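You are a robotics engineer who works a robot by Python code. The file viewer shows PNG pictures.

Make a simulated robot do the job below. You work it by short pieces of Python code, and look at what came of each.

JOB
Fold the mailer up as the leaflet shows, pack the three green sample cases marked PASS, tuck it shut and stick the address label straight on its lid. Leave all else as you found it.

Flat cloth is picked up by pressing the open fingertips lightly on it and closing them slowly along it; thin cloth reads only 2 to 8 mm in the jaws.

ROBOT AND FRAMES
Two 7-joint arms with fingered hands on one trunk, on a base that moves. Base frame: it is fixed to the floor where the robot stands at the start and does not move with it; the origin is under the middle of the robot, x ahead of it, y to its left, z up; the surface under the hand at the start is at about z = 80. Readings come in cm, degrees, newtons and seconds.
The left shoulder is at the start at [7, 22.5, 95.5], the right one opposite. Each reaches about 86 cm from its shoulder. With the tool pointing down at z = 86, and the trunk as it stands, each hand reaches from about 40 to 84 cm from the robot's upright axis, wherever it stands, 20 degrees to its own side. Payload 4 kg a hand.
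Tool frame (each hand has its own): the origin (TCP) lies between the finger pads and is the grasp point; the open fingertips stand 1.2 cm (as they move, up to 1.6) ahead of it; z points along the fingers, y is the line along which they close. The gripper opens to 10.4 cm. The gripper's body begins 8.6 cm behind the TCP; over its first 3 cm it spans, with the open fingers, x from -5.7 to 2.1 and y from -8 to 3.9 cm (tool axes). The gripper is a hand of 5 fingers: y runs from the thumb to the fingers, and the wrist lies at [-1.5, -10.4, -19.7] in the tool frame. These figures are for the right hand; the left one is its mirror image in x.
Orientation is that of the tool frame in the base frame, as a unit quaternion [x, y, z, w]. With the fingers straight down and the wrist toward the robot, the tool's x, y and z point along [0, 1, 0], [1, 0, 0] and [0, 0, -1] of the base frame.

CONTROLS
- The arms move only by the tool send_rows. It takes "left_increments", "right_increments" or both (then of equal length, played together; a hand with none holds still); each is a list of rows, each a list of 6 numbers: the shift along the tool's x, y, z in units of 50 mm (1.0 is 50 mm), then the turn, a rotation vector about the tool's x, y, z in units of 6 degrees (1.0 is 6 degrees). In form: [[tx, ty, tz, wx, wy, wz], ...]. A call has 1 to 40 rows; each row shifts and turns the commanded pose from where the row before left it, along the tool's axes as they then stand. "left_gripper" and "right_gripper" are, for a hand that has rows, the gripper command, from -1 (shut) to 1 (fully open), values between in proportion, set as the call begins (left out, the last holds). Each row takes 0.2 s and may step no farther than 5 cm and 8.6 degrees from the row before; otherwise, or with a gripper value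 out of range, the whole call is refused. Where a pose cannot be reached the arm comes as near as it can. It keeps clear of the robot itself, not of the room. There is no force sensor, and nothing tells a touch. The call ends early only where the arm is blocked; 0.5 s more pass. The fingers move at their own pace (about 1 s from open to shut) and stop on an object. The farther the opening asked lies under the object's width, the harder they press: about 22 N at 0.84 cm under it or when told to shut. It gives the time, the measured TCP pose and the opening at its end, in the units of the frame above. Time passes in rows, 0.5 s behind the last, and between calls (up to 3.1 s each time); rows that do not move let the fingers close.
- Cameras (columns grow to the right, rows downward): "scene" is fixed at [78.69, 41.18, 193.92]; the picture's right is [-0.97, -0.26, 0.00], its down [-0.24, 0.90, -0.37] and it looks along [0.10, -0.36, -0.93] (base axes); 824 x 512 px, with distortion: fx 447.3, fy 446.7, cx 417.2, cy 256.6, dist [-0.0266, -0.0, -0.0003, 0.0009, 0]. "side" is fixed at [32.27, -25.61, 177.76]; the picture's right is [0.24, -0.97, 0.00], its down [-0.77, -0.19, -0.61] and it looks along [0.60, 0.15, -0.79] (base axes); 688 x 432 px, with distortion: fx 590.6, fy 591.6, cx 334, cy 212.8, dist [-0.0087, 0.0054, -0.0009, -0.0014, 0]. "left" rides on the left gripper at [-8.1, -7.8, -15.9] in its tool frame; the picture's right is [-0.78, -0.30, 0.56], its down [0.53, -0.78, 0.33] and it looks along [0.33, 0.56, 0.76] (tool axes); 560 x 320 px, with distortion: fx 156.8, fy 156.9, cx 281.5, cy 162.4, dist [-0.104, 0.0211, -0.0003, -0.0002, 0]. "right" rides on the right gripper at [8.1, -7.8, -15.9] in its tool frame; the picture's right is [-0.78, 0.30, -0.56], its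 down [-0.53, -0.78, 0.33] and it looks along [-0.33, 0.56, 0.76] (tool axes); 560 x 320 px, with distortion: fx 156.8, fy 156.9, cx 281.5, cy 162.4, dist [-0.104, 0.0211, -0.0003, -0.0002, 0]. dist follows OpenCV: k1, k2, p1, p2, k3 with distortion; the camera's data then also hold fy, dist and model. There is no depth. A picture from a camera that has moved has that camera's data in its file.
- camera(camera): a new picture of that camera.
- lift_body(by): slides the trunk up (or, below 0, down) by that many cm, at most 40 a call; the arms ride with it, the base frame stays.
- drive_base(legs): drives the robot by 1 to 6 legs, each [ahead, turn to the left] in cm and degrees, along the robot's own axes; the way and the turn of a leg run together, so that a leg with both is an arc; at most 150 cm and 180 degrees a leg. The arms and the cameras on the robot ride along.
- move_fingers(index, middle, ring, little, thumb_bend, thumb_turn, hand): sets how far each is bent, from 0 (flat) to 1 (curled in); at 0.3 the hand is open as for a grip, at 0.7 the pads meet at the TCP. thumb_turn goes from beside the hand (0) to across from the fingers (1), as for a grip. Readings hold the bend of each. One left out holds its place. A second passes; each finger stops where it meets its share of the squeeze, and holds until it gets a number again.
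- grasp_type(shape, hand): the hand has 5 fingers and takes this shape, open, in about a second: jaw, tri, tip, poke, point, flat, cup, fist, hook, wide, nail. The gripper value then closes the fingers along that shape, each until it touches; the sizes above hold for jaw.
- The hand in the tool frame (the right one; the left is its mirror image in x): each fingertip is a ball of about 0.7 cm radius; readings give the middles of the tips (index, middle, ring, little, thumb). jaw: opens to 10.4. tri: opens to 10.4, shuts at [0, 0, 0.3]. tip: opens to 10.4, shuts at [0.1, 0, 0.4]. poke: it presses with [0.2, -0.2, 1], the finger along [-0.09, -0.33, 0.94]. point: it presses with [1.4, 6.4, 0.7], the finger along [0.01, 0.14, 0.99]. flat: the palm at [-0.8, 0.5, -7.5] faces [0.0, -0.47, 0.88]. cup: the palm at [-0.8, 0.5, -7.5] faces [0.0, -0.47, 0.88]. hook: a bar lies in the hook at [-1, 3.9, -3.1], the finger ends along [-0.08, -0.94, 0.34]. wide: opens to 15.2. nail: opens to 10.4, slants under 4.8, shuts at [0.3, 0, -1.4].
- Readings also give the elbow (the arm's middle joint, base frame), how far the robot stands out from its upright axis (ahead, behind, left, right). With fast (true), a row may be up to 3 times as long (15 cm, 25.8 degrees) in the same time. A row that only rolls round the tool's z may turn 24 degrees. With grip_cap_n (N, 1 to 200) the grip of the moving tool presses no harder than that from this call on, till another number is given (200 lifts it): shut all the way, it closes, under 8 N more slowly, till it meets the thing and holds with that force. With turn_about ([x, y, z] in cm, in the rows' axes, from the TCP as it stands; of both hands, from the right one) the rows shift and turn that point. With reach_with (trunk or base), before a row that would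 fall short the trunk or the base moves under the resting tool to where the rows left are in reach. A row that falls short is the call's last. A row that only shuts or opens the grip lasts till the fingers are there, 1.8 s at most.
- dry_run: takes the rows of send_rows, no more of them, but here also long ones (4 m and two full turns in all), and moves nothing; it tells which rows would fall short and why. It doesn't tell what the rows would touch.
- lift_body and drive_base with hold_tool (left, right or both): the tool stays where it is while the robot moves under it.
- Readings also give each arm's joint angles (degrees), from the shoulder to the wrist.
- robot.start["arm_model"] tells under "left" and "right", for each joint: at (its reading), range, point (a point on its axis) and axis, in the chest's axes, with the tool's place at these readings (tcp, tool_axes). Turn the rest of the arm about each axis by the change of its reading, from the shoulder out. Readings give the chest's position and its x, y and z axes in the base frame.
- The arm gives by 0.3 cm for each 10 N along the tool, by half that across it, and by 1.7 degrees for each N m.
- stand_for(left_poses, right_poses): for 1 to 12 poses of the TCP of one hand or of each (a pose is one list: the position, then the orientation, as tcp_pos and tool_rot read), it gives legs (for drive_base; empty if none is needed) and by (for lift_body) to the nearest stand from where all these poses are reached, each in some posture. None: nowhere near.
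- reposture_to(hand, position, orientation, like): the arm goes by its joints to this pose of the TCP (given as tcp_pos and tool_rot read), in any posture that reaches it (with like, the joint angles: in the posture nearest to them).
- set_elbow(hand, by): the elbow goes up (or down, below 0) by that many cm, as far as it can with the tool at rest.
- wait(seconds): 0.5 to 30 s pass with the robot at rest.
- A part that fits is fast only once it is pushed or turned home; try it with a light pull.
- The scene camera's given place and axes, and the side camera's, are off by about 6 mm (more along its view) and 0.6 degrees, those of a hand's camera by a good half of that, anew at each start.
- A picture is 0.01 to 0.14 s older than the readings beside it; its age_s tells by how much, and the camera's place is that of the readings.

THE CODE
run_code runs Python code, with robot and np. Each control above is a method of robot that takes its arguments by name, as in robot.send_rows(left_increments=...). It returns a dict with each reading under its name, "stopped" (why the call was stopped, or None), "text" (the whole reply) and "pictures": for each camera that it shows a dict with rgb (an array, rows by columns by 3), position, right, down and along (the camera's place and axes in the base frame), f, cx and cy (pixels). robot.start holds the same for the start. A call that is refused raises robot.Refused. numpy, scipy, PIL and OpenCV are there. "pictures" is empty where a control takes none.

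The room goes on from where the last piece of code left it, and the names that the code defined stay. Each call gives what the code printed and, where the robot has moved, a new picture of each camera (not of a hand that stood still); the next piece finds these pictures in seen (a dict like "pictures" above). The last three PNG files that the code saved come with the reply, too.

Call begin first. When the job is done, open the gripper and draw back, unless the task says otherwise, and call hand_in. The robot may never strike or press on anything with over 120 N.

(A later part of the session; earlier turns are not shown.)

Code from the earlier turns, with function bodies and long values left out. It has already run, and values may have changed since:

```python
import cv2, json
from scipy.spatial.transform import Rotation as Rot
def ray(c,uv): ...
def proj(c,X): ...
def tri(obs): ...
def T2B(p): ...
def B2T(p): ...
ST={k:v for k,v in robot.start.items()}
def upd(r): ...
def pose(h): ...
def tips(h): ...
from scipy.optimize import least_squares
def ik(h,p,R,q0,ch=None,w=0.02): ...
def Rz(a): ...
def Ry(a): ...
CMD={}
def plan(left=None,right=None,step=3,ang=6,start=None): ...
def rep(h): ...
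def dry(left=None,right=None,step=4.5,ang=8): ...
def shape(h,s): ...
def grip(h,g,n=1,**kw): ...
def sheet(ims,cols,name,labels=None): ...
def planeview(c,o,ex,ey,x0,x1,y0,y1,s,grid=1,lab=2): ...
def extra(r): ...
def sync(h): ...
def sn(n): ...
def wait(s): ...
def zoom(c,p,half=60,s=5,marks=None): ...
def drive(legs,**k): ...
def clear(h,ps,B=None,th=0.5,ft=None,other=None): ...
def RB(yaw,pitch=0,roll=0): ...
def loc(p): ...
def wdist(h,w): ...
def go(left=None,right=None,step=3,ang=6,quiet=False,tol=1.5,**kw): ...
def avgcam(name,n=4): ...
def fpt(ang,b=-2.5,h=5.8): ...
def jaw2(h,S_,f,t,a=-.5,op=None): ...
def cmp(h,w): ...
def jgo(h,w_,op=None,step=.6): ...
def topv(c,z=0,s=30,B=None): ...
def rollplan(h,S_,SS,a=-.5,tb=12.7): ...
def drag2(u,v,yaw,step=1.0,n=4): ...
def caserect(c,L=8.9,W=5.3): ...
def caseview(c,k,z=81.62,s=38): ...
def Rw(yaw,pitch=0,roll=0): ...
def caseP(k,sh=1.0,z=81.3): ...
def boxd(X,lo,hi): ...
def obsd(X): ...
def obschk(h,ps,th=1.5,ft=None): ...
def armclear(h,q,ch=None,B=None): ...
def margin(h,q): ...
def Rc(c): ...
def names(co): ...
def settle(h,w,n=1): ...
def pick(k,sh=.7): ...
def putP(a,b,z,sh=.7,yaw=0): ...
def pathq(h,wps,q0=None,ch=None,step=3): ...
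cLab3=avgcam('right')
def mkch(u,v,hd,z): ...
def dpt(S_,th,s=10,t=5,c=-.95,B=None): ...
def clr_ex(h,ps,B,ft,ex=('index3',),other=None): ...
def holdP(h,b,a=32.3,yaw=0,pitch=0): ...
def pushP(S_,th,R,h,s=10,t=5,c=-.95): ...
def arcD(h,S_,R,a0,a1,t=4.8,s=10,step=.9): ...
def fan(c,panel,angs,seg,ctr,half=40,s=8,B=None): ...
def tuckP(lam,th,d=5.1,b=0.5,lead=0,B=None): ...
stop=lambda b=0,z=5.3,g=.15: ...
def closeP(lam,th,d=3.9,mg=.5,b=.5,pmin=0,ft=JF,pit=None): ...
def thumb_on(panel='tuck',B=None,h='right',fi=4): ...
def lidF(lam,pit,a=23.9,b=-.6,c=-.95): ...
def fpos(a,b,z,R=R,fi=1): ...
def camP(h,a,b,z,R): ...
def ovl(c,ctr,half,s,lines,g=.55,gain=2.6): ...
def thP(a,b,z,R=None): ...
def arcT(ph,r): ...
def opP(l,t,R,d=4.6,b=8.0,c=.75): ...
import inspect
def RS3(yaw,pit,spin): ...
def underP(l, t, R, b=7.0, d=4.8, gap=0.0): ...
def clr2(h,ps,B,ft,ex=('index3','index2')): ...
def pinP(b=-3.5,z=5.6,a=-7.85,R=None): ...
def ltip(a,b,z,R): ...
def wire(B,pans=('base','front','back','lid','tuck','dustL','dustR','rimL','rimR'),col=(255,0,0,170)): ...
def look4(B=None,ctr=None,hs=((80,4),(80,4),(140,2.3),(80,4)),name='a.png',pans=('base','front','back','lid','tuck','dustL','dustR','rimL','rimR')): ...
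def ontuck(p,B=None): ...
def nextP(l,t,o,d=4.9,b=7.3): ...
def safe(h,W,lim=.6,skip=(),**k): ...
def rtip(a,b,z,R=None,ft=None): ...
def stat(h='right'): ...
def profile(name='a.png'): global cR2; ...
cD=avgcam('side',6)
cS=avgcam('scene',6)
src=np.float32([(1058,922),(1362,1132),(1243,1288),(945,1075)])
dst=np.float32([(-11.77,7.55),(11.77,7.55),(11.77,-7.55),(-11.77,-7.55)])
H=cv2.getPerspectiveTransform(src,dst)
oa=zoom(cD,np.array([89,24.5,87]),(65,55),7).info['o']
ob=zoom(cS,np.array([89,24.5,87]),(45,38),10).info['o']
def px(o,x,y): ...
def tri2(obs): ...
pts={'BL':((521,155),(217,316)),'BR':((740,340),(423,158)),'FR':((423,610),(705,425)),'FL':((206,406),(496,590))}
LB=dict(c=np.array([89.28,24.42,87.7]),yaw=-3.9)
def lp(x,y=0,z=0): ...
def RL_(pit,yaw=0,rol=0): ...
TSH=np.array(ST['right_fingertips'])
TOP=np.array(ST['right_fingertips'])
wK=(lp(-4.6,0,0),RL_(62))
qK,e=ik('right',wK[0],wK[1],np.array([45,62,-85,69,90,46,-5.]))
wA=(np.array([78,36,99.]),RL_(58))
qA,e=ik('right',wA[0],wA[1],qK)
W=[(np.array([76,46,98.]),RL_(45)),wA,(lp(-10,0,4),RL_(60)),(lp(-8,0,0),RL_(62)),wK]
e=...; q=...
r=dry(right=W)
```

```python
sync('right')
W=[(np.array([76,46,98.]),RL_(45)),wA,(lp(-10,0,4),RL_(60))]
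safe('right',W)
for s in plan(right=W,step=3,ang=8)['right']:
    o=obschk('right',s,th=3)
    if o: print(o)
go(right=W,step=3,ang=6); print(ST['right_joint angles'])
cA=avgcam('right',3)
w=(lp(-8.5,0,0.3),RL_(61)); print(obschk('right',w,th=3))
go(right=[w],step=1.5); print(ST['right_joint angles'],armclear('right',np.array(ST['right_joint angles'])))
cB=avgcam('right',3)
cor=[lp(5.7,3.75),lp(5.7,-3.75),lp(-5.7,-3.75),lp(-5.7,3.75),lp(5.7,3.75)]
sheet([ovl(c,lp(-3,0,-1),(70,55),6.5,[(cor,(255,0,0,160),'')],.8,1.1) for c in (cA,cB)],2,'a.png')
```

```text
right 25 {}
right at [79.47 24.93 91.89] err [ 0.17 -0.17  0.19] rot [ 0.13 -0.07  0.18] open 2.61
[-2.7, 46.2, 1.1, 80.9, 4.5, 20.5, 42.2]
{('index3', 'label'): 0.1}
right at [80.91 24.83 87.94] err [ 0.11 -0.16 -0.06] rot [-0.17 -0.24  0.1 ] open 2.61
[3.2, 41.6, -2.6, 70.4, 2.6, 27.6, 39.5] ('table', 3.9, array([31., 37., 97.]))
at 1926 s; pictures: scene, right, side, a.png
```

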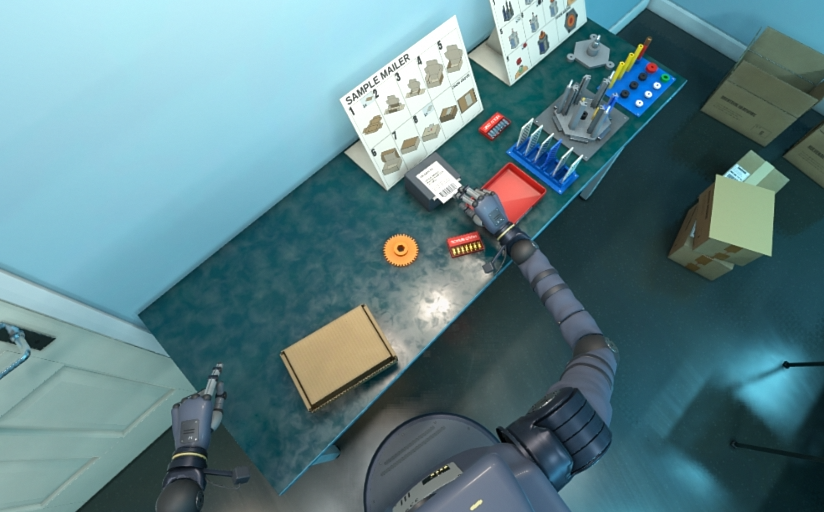

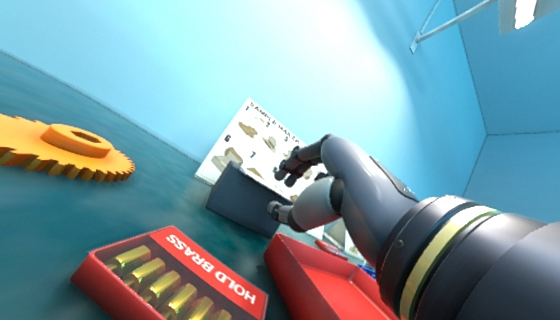

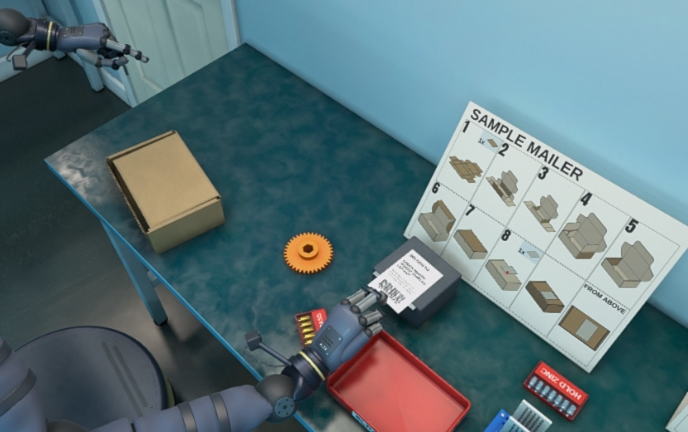

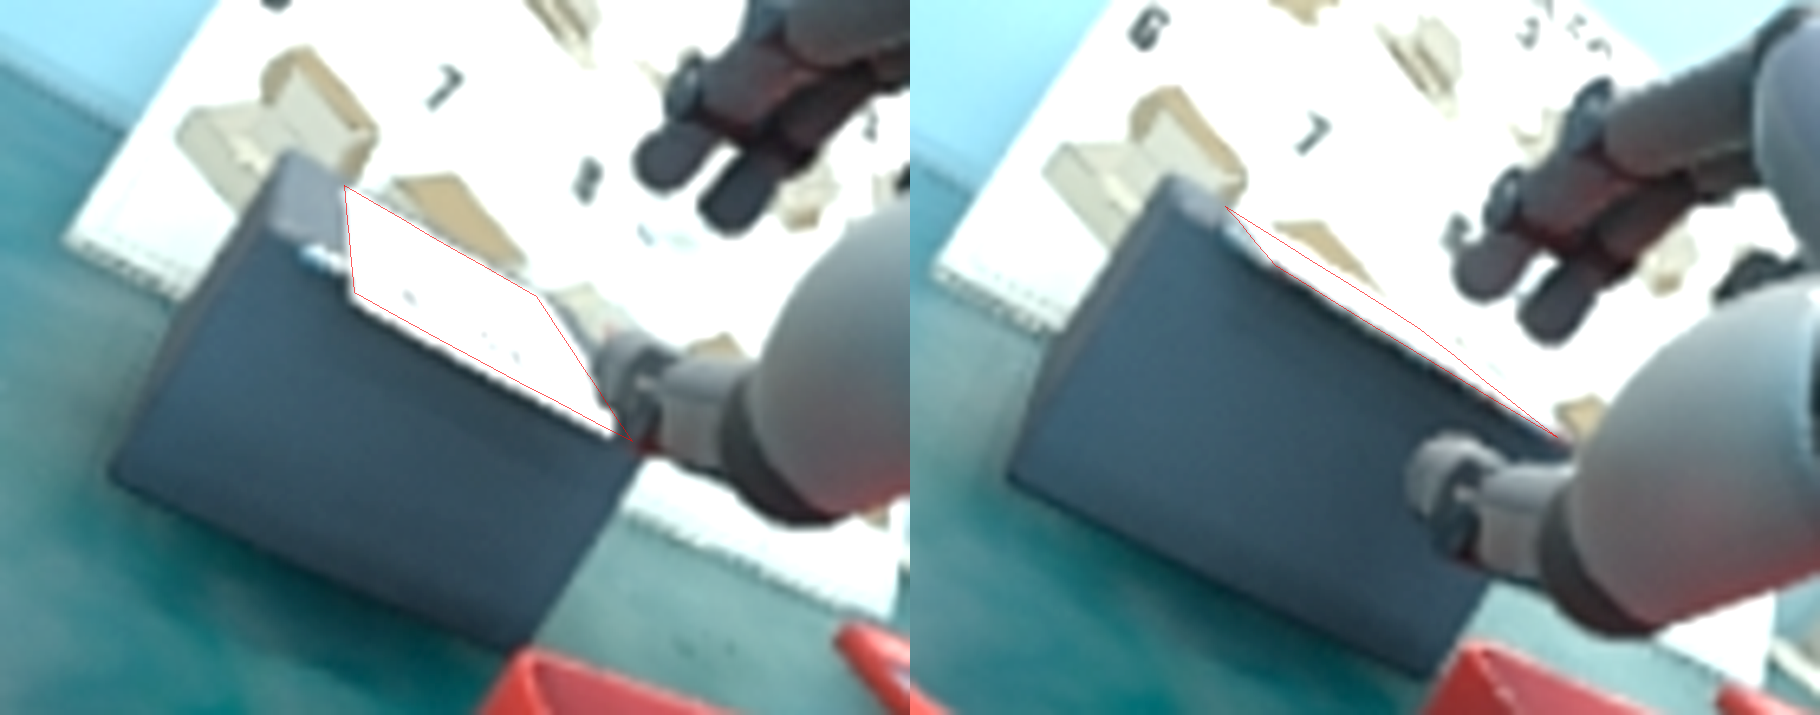

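```python
def ll(p): return ((np.array(p)-LB['c'])@Rz(LB['yaw'])).round(2)
for k,(pa,pb) in {'barL':((245,326),(405,560)),'barR':((527,582),(672,345)),'topFL':((250,290),(352,548)),'topFR':((578,588),(668,312)),'topBL':((535,65),(112,298)),'topBR':((860,335),(418,72))}.items():
    p,e=tri2([(cD,px(oa,*pa)),(cS,px(ob,*pb))]); print(k,ll(p),e)
cD=avgcam('side',3); cS=avgcam('scene',3)
ex=Rz(LB['yaw'])[:,0]; ey=Rz(LB['yaw'])[:,1]
sheet([planeview(c,lp(0,0,-.05),-ey,ex,-8,8,-10,9,40) for c in (cS,cD,cLab3)],3,'a.png')
print([ll(t) for t in tips('right')])
```

```text
barL [-3.3   5.01 -0.24] [0.1, 0.1]
barR [-3.28 -5.01 -0.05] [0.01, 0.01]
topFL [-2.17  5.81 -0.44] [0.07, 0.07]
topFR [-2.28 -5.85 -0.43] [0.01, 0.01]
topBL [ 8.17  5.66 -0.09] [0.07, 0.07]
topBR [ 8.15 -5.8  -0.06] [0.07, 0.07]
[array([-6.98,  0.71,  1.78]), array([-7.11, -1.01,  1.73]), array([-13.59,  -2.68,   2.27]), array([-14.23,  -3.78,   2.5 ]), array([-9.16, -0.13, -1.75])]
at 1926 s; pictures: a.png
```

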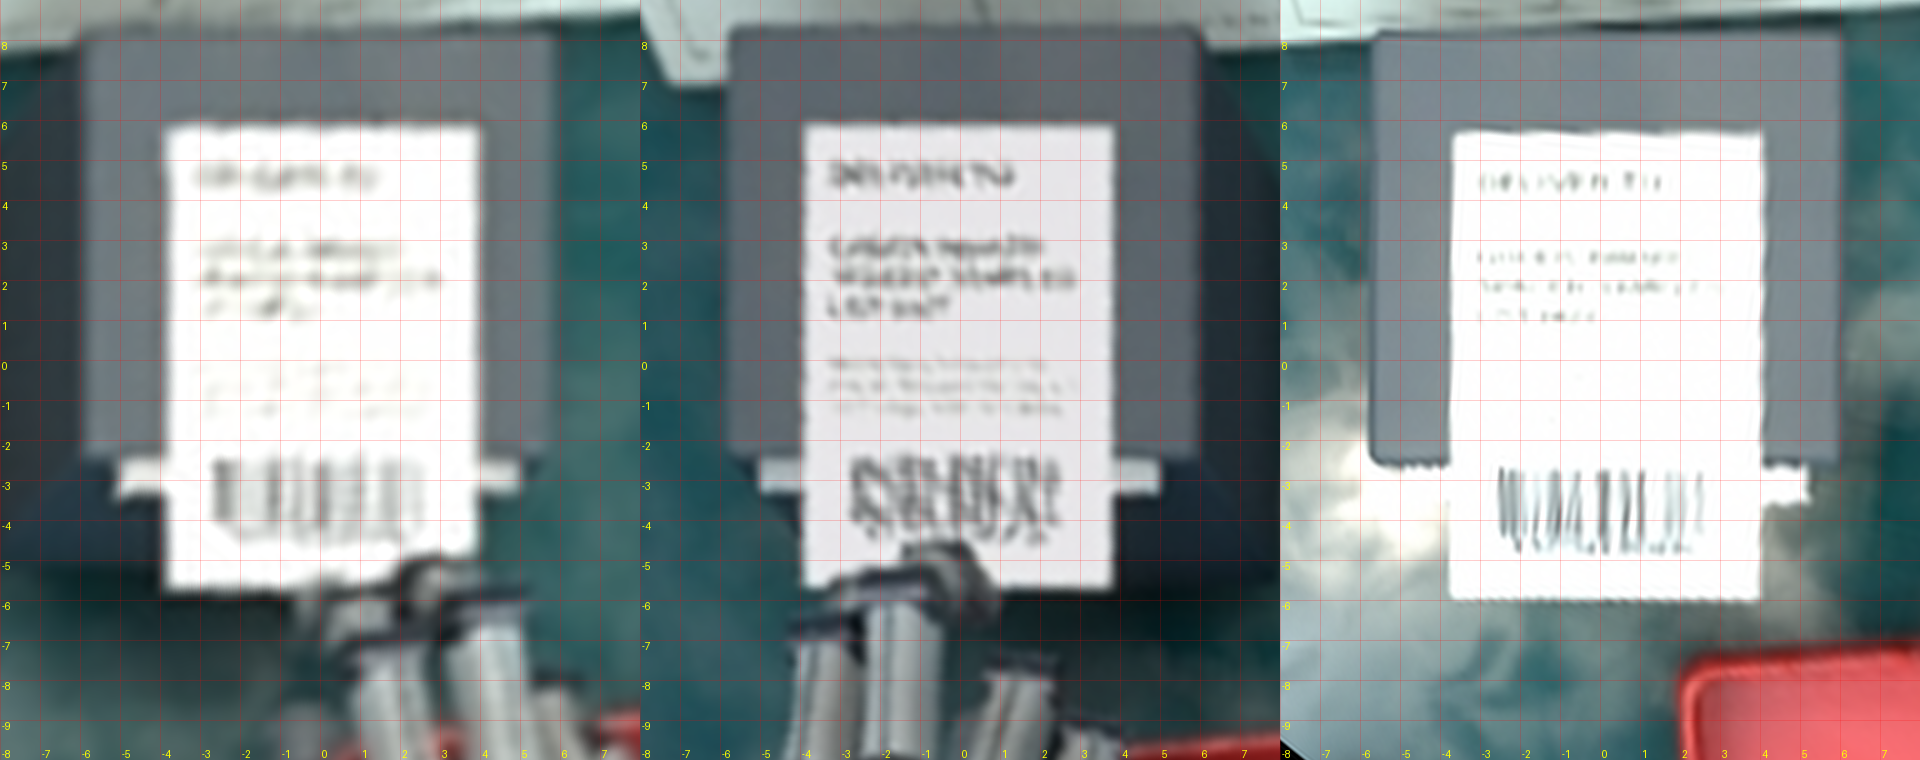

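```python
LB['c'][2]=87.62
w=(lp(-4.45,0,0.0),RL_(64)); print(obschk('right',w,th=2.5),clear('right',w,th=3))
go(right=[(lp(-7.5,0,0.1),RL_(64)),w],step=.6,quiet=True); settle('right',w,2); rep('right')
print([ll(t) for t in tips('right')[[0,1,4]]],armclear('right',np.array(ST['right_joint angles'])))
cB=avgcam('right',3); cD=avgcam('side',2)
sheet([ovl(cB,lp(-4,0,0),(55,45),8,[],.9,1),ovl(cD,lp(-4,0,0),(55,45),8,[],.9,1.1)],2,'a.png')
```

```text
{('index3', 'disp'): -0.1, ('middle3', 'label'): -0.3, ('wrist', 'tray'): 1.6} {('wrist', 'table'): 2.3}
right at [84.76 24.81 87.68] err [ 0.03 -0.02  0.13] rot [-0.06  0.08  0.13] open 2.61
[array([-3.21,  0.94,  1.66]), array([-3.34, -0.78,  1.61]), array([-5.22,  0.1 , -1.96])] ('tray', 1.8, array([36., 38., 96.]))
at 1929 s; pictures: scene, right, side, a.png
```

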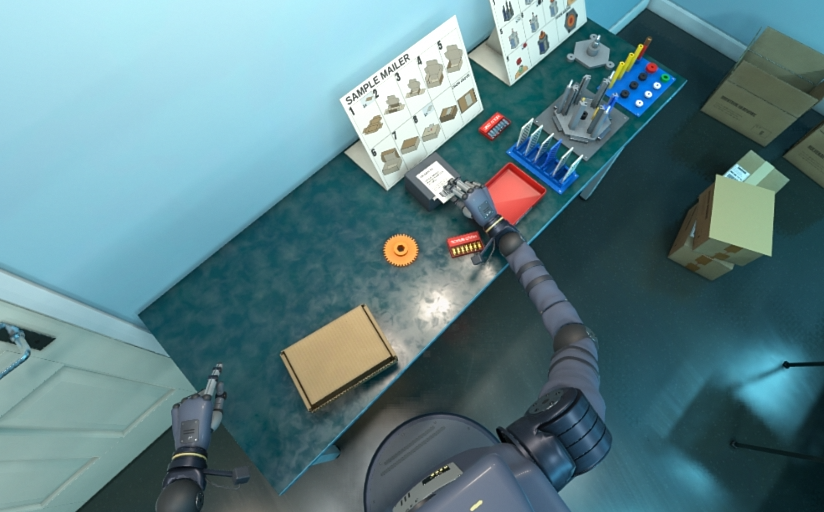

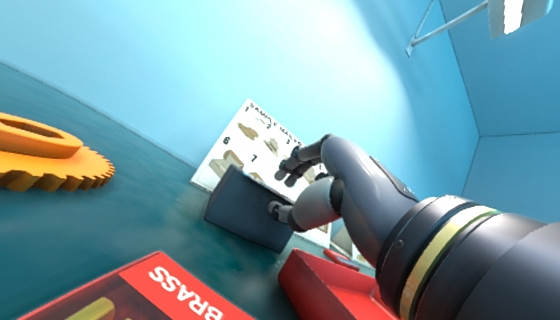

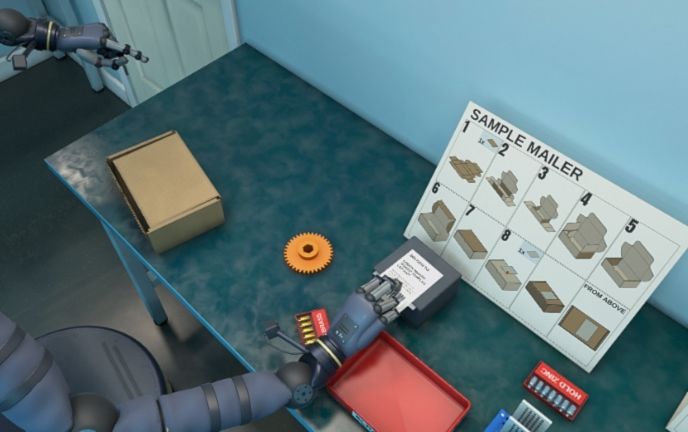

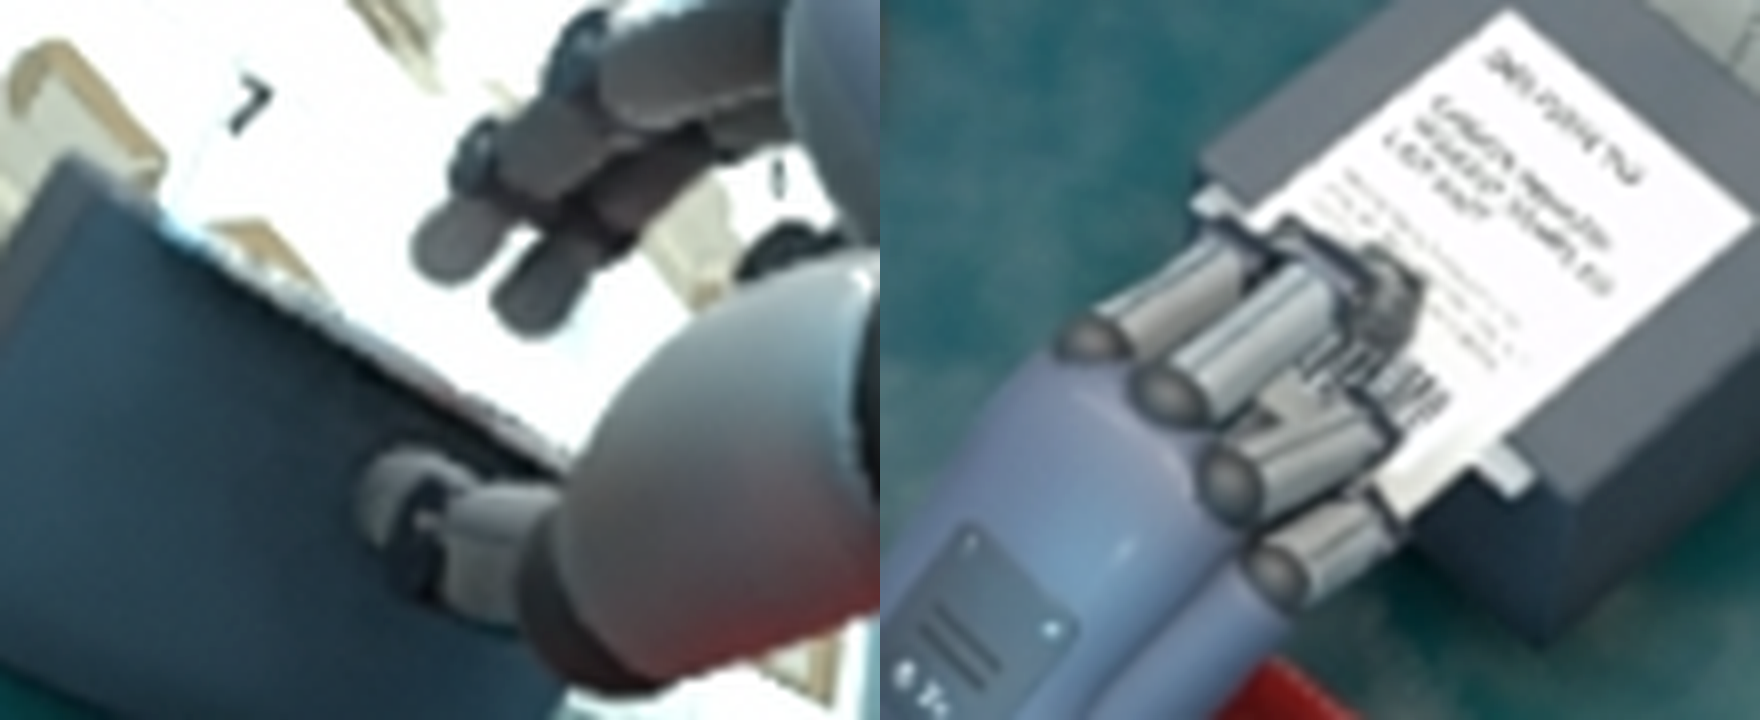

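```python
grip('right',1.2/5.2-1,3,grip_cap_n=7); print([ll(t) for t in tips('right')[[0,1,4]]])
grip('right',-1,8,grip_cap_n=7); wait(1); rep('right')
print([ll(t) for t in tips('right')[[0,1,4]]],np.array(ST['right_fingertips'])[[0,1,4]])
cB=avgcam('right',3); cD=avgcam('side',2)
sheet([ovl(cB,lp(-4,0,0),(55,45),8,[],.9,1),ovl(cD,lp(-2,0,0),(55,45),8,[],.9,1.1)],2,'a.png')
```

```text
[array([-3.57,  0.98,  0.99]), array([-3.63, -0.77,  1.08]), array([-4.85,  0.01, -1.34])]
right at [84.66 24.77 87.73] err [-0.08 -0.06  0.18] rot [0.02 0.03 0.19] open 0.01
[array([-3.95,  0.78,  0.59]), array([-3.94, -0.85,  0.59]), array([-4.74,  0.01, -0.54])] [[ 0.75  0.73  0.41]
 [-0.88  0.73  0.41]
 [-0.02 -0.63  0.19]]
at 1934 s; pictures: scene, right, side, a.png
```

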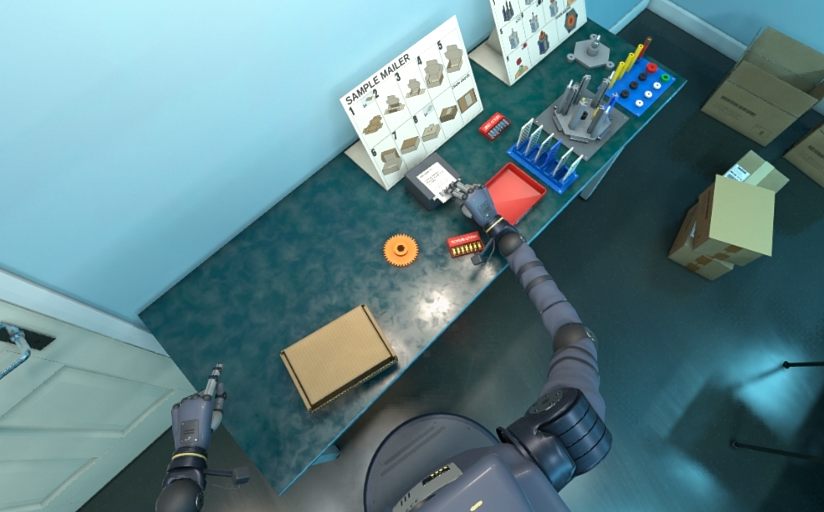

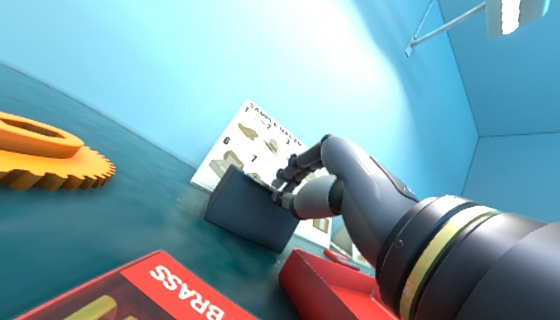

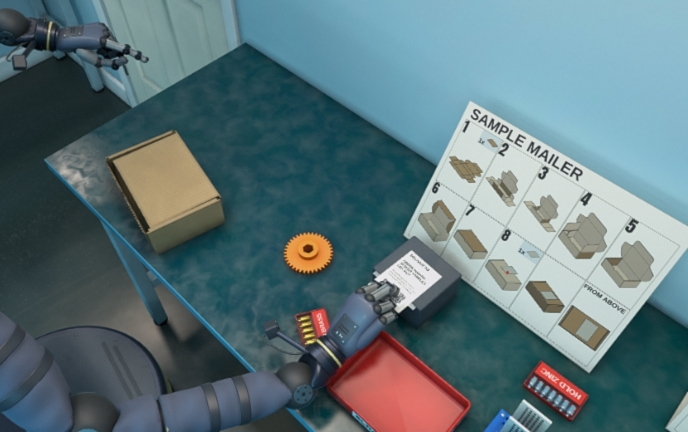

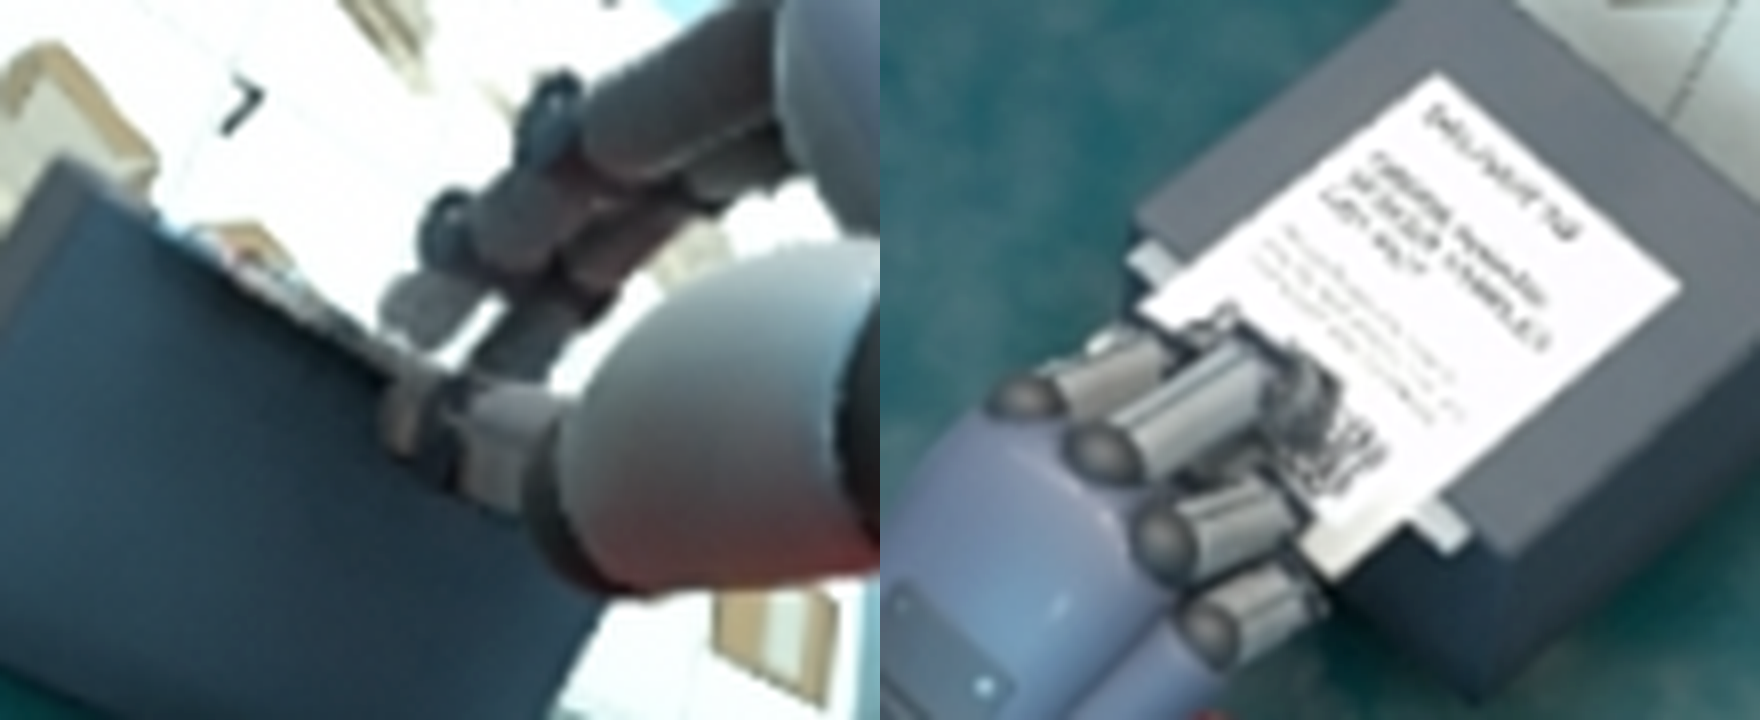

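```python
def lsh(w,dx,dy,dz): return (w[0]+Rz(LB['yaw'])@np.array([dx,dy,dz]),w[1])
ims=[]
def snapL():
    global cB,cD
    cB=avgcam('right',2); cD=avgcam('side',2)
    print(ll(pose('right')[0]),(pose('right')[0]-CMD['right'][0]).round(2),np.array(ST['right_fingertips'])[[0,1,4]].tolist())
    return [ovl(cB,lp(-2,0,1),(60,45),6,[],.9,1),ovl(cD,lp(-1,0,1),(60,45),6,[],.9,1.1)]
go(right=[lsh(CMD['right'],0,0,.7)],step=.2,quiet=True); ims+=snapL()
go(right=[lsh(CMD['right'],0.1,0,.9)],step=.2,quiet=True); ims+=snapL()
sheet(ims,2,'a.png')
```

```text
[-4.61 -0.01  0.62] [-0.05 -0.1  -0.01] [[0.94, 0.72, 0.39], [-0.88, 0.73, 0.41], [-0.02, -0.63, 0.19]]
[-4.41 -0.12  1.72] [ 0.03 -0.22  0.19] [[0.92, 0.57, 0.38], [-0.89, 0.57, 0.43], [-0.02, -0.63, 0.19]]
at 1936 s; pictures: scene, right, side, a.png
```

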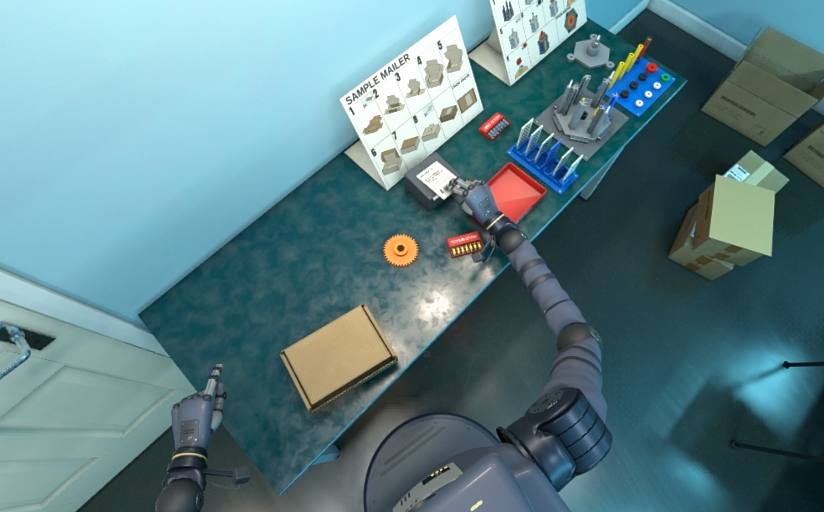

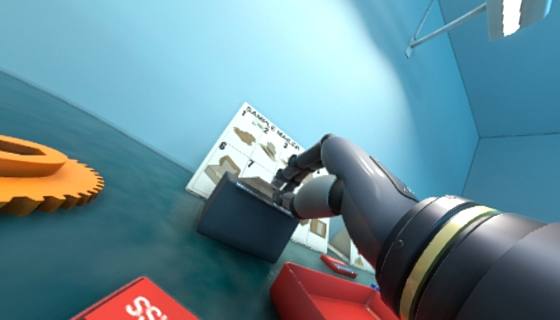

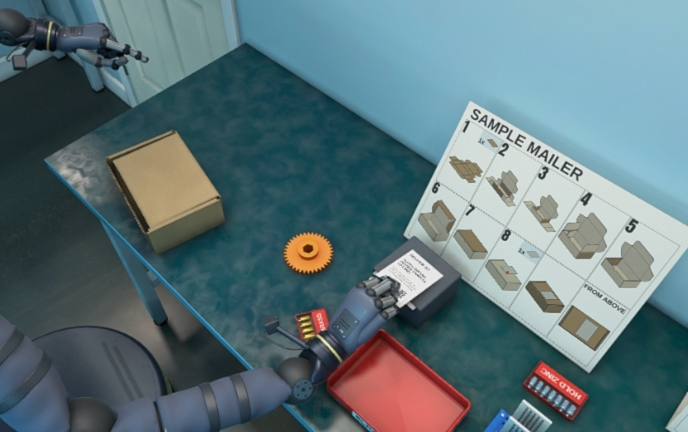

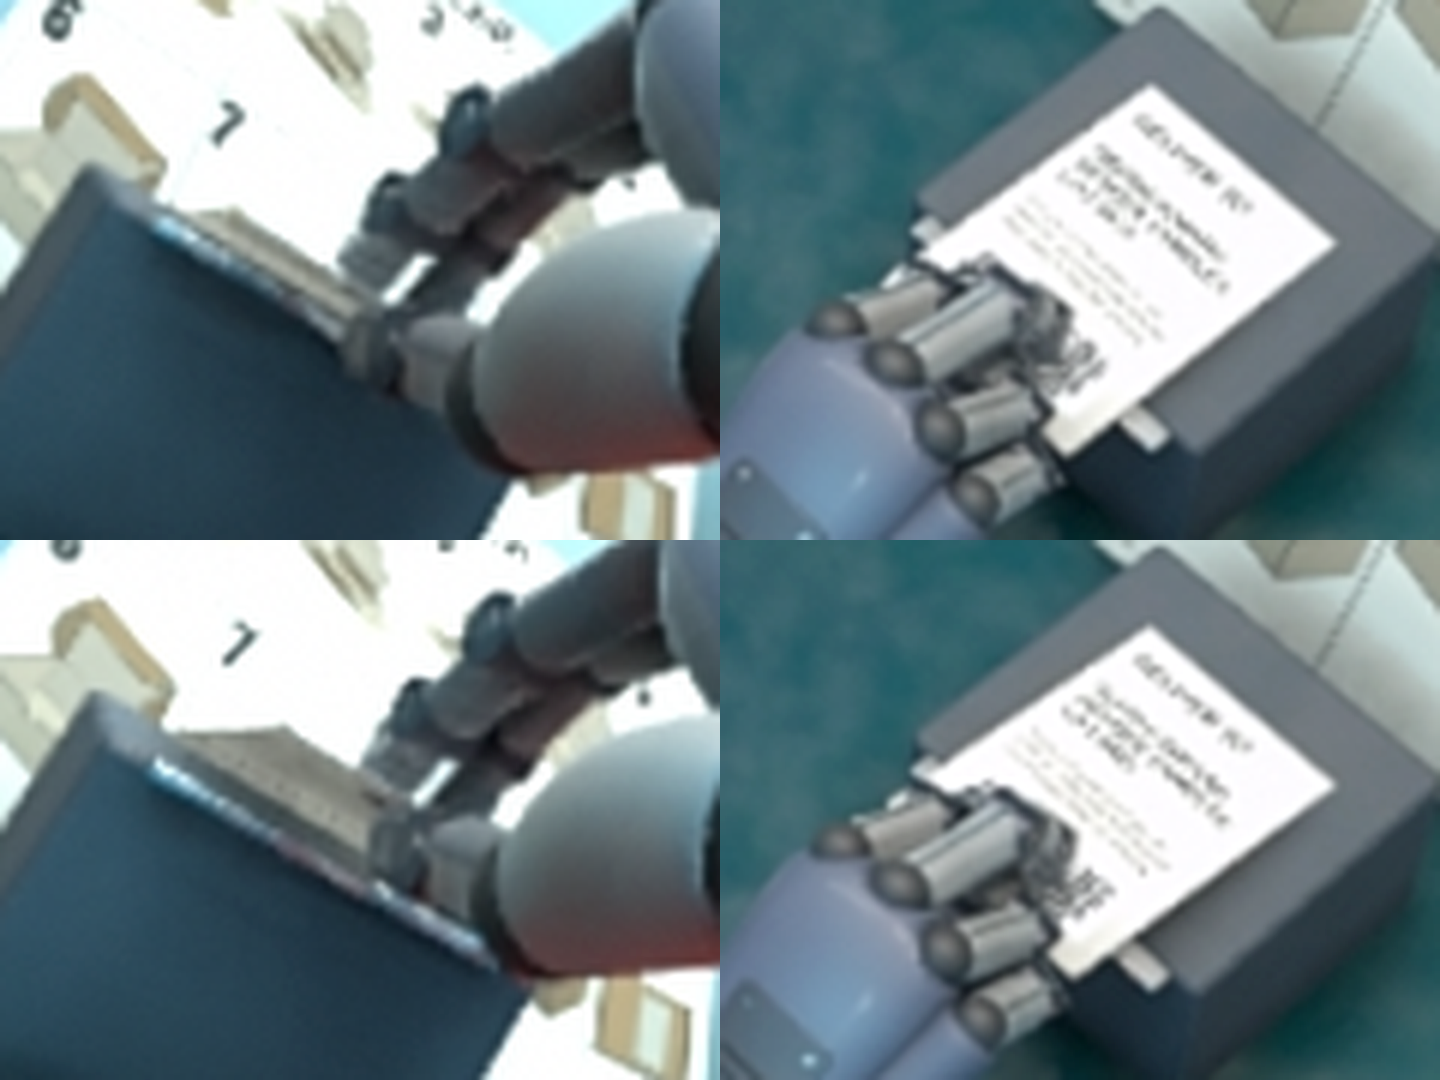

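```python
ims=[]
go(right=[(lp(-4.0,0,3.2),RL_(64)),(lp(-3.5,0,4.6),RL_(66))],step=.3,quiet=True); ims+=snapL()
go(right=[(lp(-3.1,0,6.0),RL_(69)),(lp(-3.1,0,8.0),RL_(73))],step=.3,quiet=True)
cB=avgcam('right',2); cD=avgcam('side',2); print(ll(pose('right')[0]),(pose('right')[0]-CMD['right'][0]).round(2),np.array(ST['right_fingertips'])[[0,1,4]].tolist())
ims+=[ovl(cB,lp(0,0,5),(60,45),6,[],.9,1),ovl(cD,lp(0,0,4),(60,45),6,[],.9,1.1)]
sheet(ims,2,'a.png')
```

```text
[-3.21 -0.2   4.68] [ 0.27 -0.22  0.08] [[0.72, 0.56, 0.28], [-0.89, 0.57, 0.43], [-0.02, -0.47, 0.27]]
[-3.01 -0.21  8.23] [ 0.07 -0.22  0.23] [[0.88, 0.49, 0.27], [-0.89, 0.57, 0.43], [-0.05, -0.46, 0.2]]
at 1942 s; pictures: scene, right, side, a.png
```

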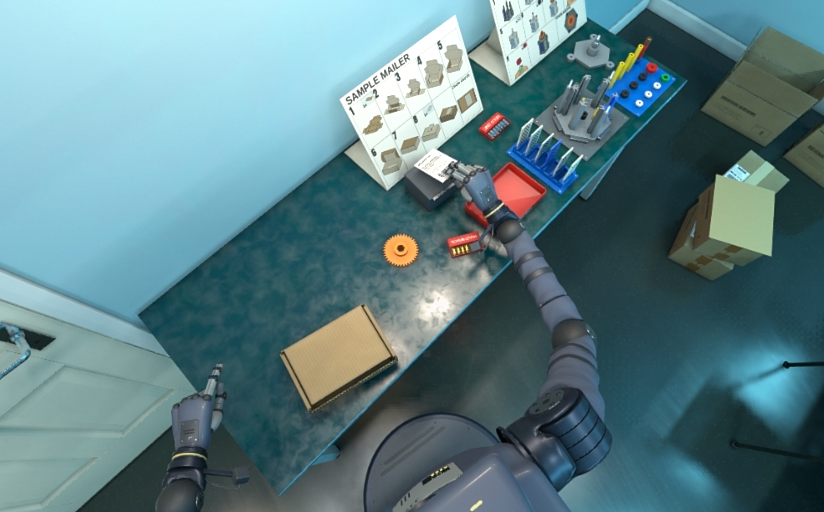

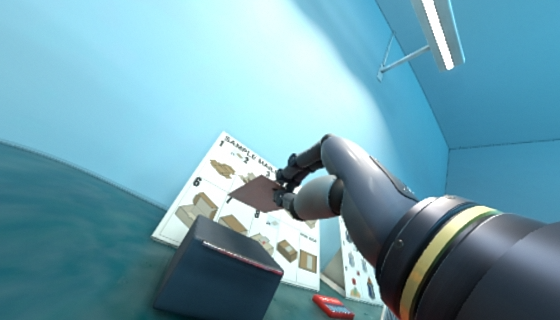

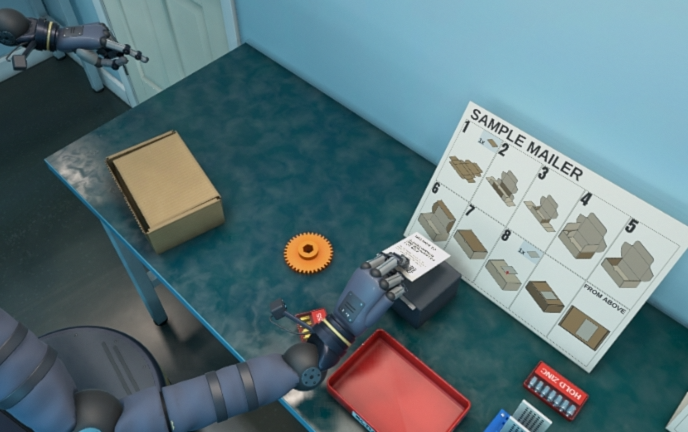

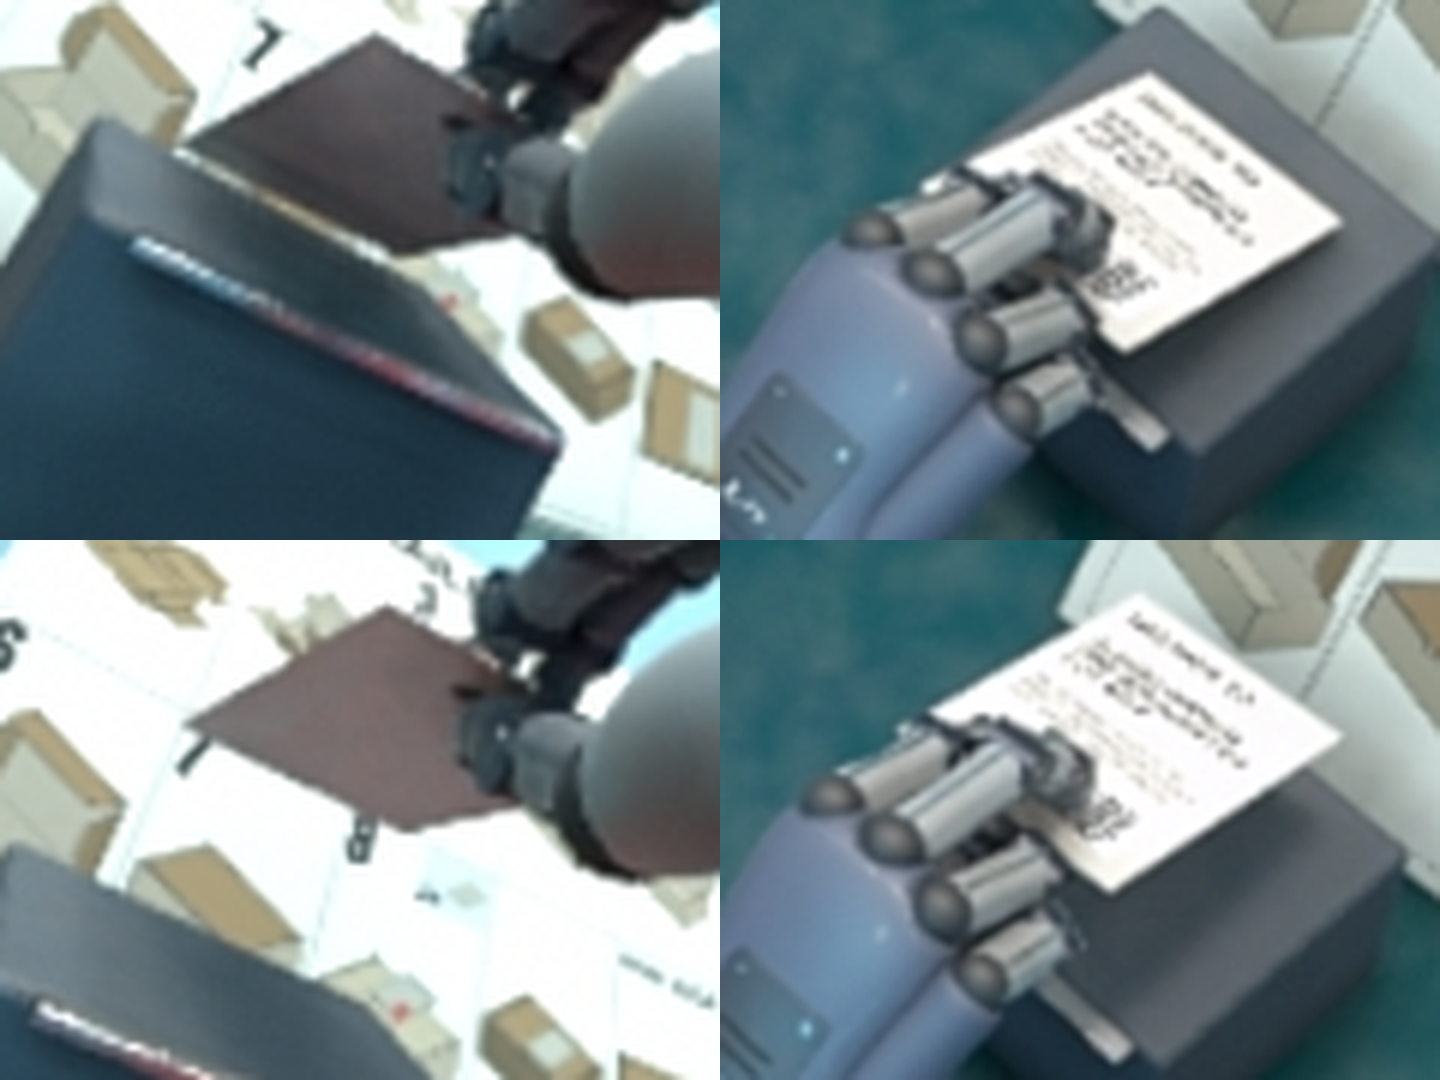

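```python
oR=zoom(cB,lp(0,0,5),(60,45),6).info['o']; oD=zoom(cD,lp(0,0,4),(60,45),6).info['o']
LC={'BL':(5.7,3.8,0),'BR':(5.7,-3.8,0),'FR':(-5.7,-3.8,0),'FL':(-5.7,3.8,0)}
def fitlab(obs,p0,R0_):
    def f(x):
        R=R0_@Rot.from_rotvec(x[3:]).as_matrix(); out=[]
        for c,k,uv in obs: out+=list(proj(c,T2B(p0+x[:3]+R@np.array(LC[k])))[0]-uv)
        return np.array(out)
    s=least_squares(f,np.zeros(6)); return p0+s.x[:3],R0_@Rot.from_rotvec(s.x[3:]).as_matrix(),s.fun.round(1)
obs=[(cD,'BL',px(oD,420,50)),(cD,'BR',px(oD,623,197)),(cD,'FR',px(oD,393,353)),(cB,'BL',px(oR,188,182)),(cB,'FL',px(oR,388,66)),(cB,'BR',px(oR,412,292))]
pl,Rl,res=fitlab(obs,lp(1,0,6),Rz(-3.9)@Ry(20)); print(pl,Rot.from_matrix(Rl).as_euler('ZYX',degrees=True),res)
p,R=pose('right'); LT=(R.T@(pl-p),R.T@Rl); print(LT[0],LT[1].round(3))
print([((t-pl)@Rl).round(2) for t in tips('right')[[0,1,4]]])
```

```text
[90.46 24.06 94.48] [-1.68 18.83 -3.29] [ 0.8  1.5  0.9  0.6 -0.1  1.  -1.1 -0.6 -0.  -0.6 -0.8 -1.3]
[-0.07 -0.08  4.43] [[ 0.04  1.    0.07]
 [-0.03 -0.07  1.  ]
 [ 1.   -0.04  0.03]]
[array([-4.14,  1.06,  0.5 ]), array([-4.04, -0.71,  0.47]), array([-4.21,  0.2 , -0.51])]
at 1942 s; pictures: none, as the robot has not moved
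```

```python
go(right=[lsh(CMD['right'],-1,0,3)],step=1,quiet=True)
drive([[-6,0]])
TH=np.array(ST['right_fingertips']); print(TH[[0,1,4]].tolist())
BX.update(lid=93.6,tuck=82)
print('lid top',[loc(bp('lid',14.6+s,-2,-.12)).round(2) for s in (0,2,12,14.45)])
for pit in (40,45,50,55,60,65,70):
    R=RB(0,pit)
    for z in np.arange(7.6,13,.05):
        w=(bp('base',-4.3,-2,z)-R@TH[4],R); c=clear('right',w,th=.15,ft=TH)
        if not c: break
    q,e=ik('right',w[0],w[1],np.array(ST['right_joint angles']))
    print(pit,round(z,2),clear('right',w,th=.4,ft=TH),q.round(),round(e,2),round(wdist('right',w)))
W=[(np.array([76,40,100.]),RL_(70)),(bp('base',-3,-18,19),RB(0,68)),(bp('base',-4,-2,17),RB(0,66)),(bp('base',-4,-2,9),RB(0,50))]
print([(a,c) for a,b,c,d in pathq('right',W,step=5)])
r=dry(right=W)
```

```text
base [ 23.01  83.61 -10.3 ] []
[[0.88, 0.49, 0.27], [-0.89, 0.57, 0.43], [-0.05, -0.46, 0.2]]
lid top [array([ 7.65, -2.  ,  7.32]), array([ 5.65, -2.  ,  7.26]), array([-4.35, -2.  ,  6.98]), array([-6.8 , -2.  ,  6.91])]
40 7.9 {('thumb3', 'lid'): 0.2} [  4.  10. -56. 115. -57. -68.  63.] 0.0 38
45 7.9 {('thumb3', 'lid'): 0.2} [  3.  11. -57. 114. -64. -66.  69.] 0.0 38
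50 7.9 {('thumb3', 'lid'): 0.2} [  3.  12. -58. 111. -72. -64.  75.] 0.0 39
55 7.9 {('thumb2', 'front'): 0.2, ('thumb3', 'lid'): 0.2} [  3.  13. -60. 108. -79. -64.  82.] 0.0 41
60 8.2 {('thumb2', 'front'): 0.2} [ -1.  11. -56. 106.  91.  59. -93.] 0.0 42
65 8.5 {('thumb2', 'front'): 0.2} [ -1.  11. -57. 103.  83.  60. -86.] 0.0 43
70 8.8 {('thumb2', 'front'): 0.2} [ -0.  11. -57. 100.  76.  61. -80.] 0.0 44
[(50, (4, 59)), (46, (4, 48)), (42, (4, 39)), (39, (4, 32)), (36, (4, 25)), (34, (4, 20)), (32, (4, 17)), (31, (4, 14)), (32, (4, 16)), (33, (4, 20)), (35, (4, 24)), (38, (4, 29)), (38, (4, 30)), (39, (4, 32))]
every row is in reach
right fingertips at the last pose, as now bent (base frame): [[98.1, 30.5, 89.5], [97.0, 29.0, 89.6], [91.5, 31.8, 93.2], [90.4, 31.2, 93.4], [97.0, 30.3, 88.8]]
at 1945 s; pictures: scene, right, left, side
```

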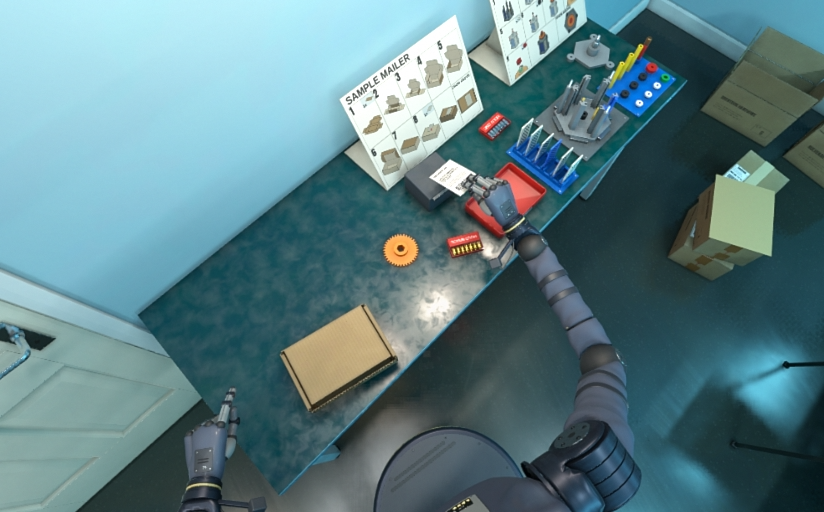

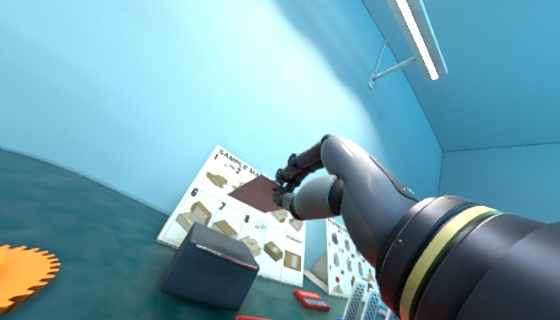

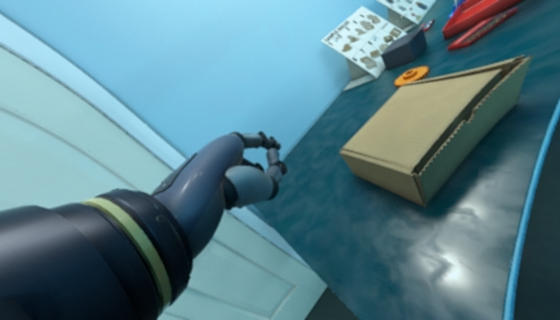

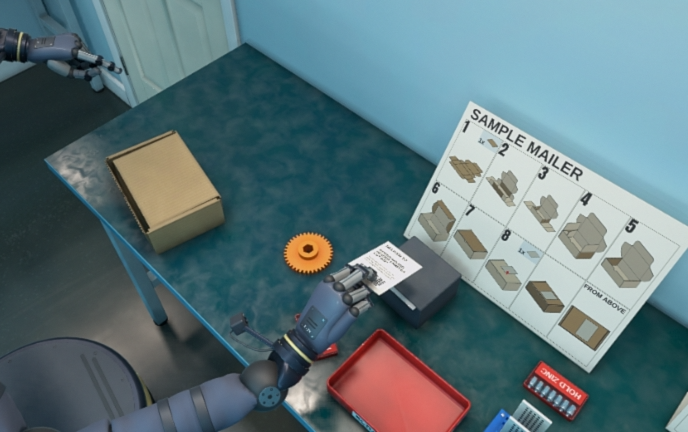

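```python
cS0=avgcam('scene',6); cD0=avgcam('side',6)
edgefit([cS0,cD0],['u','v','yaw'],['outL','outR','rimL','rimR','lid'],rng=(3,2,2,1.5,1.5,1.5))
def lidframe():
    o=bp('lid',14.6+7.65,0,-.12); ex=bp('lid',14.6,0,-.12)-bp('lid',15.6,0,-.12); ey=bp('lid',20,1,-.12)-bp('lid',20,0,-.12); return o,ex,ey,np.cross(ex,ey)
def lidview(c,s=36,h=0,grid=1):
    o,ex,ey,ez=lidframe(); return planeview(c,o+h*ez,-ey,ex,-13,13,-10,9.5,s,grid=grid)
def edgeline(c,p0,p1,w=.6,h=0,n=25,sign=0):
    # sub-pixel edge between lid-frame points (a,b); returns points (a,b)
    o,ex,ey,ez=lidframe(); p0=np.array(p0,float); p1=np.array(p1,float); t=(p1-p0)/np.linalg.norm(p1-p0); nn=np.array([-t[1],t[0]])
    g=c['rgb'].astype(np.float32).mean(2); out=[]; ss=np.arange(-w,w+1e-6,.02)
    for f in np.linspace(0,1,n):
        q=p0+(p1-p0)*f; Q=q+ss[:,None]*nn; hh=h(q) if callable(h) else h
        uv=proj(c,T2B(o+Q[:,:1]*ex+Q[:,1:]*ey+hh*ez)).astype(np.float32)
        v=cv2.remap(g,uv[None,:,0],uv[None,:,1],cv2.INTER_CUBIC)[0]
        from scipy.ndimage import gaussian_filter1d as gf
        d=gf(v,4,order=1); d=np.abs(d) if sign==0 else d*sign
        out.append(Q[d.argmax()])
    return np.array(out)
def linefit(P,ax):
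    x=P[:,1-ax]; y=P[:,ax]; k=np.polyfit(x,y,1)
    for i in range(3):
        r=y-np.polyval(k,x); m=np.abs(r)<max(2*np.median(np.abs(r)),.03); k=np.polyfit(x[m],y[m],1)
    return round(float(np.polyval(k,x.mean())),2),round(float(np.degrees(np.arctan(k[0]))*(1 if ax==1 else -1)),2)
for nm,c in (('scene',cS0),('side',cD0)):
    print(nm,'back',linefit(edgeline(c,(7.7,-9.5),(7.7,9.5)),0),'front',linefit(edgeline(c,(-6.85,-9.5),(-6.85,9.5),w=.45),0),'left',linefit(edgeline(c,(-6,11.7),(6.5,11.7),w=.45,h=lambda q:.3-.03*q[0]),1),'right',linefit(edgeline(c,(-6,-11.7),(6.5,-11.7),w=.45,h=lambda q:.3-.03*q[0]),1))
sheet([lidview(cS0),lidview(cD0)],2,'a.png')
```

```text
{'u': 73.52, 'v': 75.78, 'yaw': -13.41} n [213, 191] med 0.5
scene back (7.81, 0.41) front (-6.85, 0.33) left (11.6, 0.49) right (-11.83, 0.65)
side back (7.79, 0.41) front (-6.9, 0.25) left (11.66, 0.7) right (-11.75, 0.51)
at 1945 s; pictures: a.png
```

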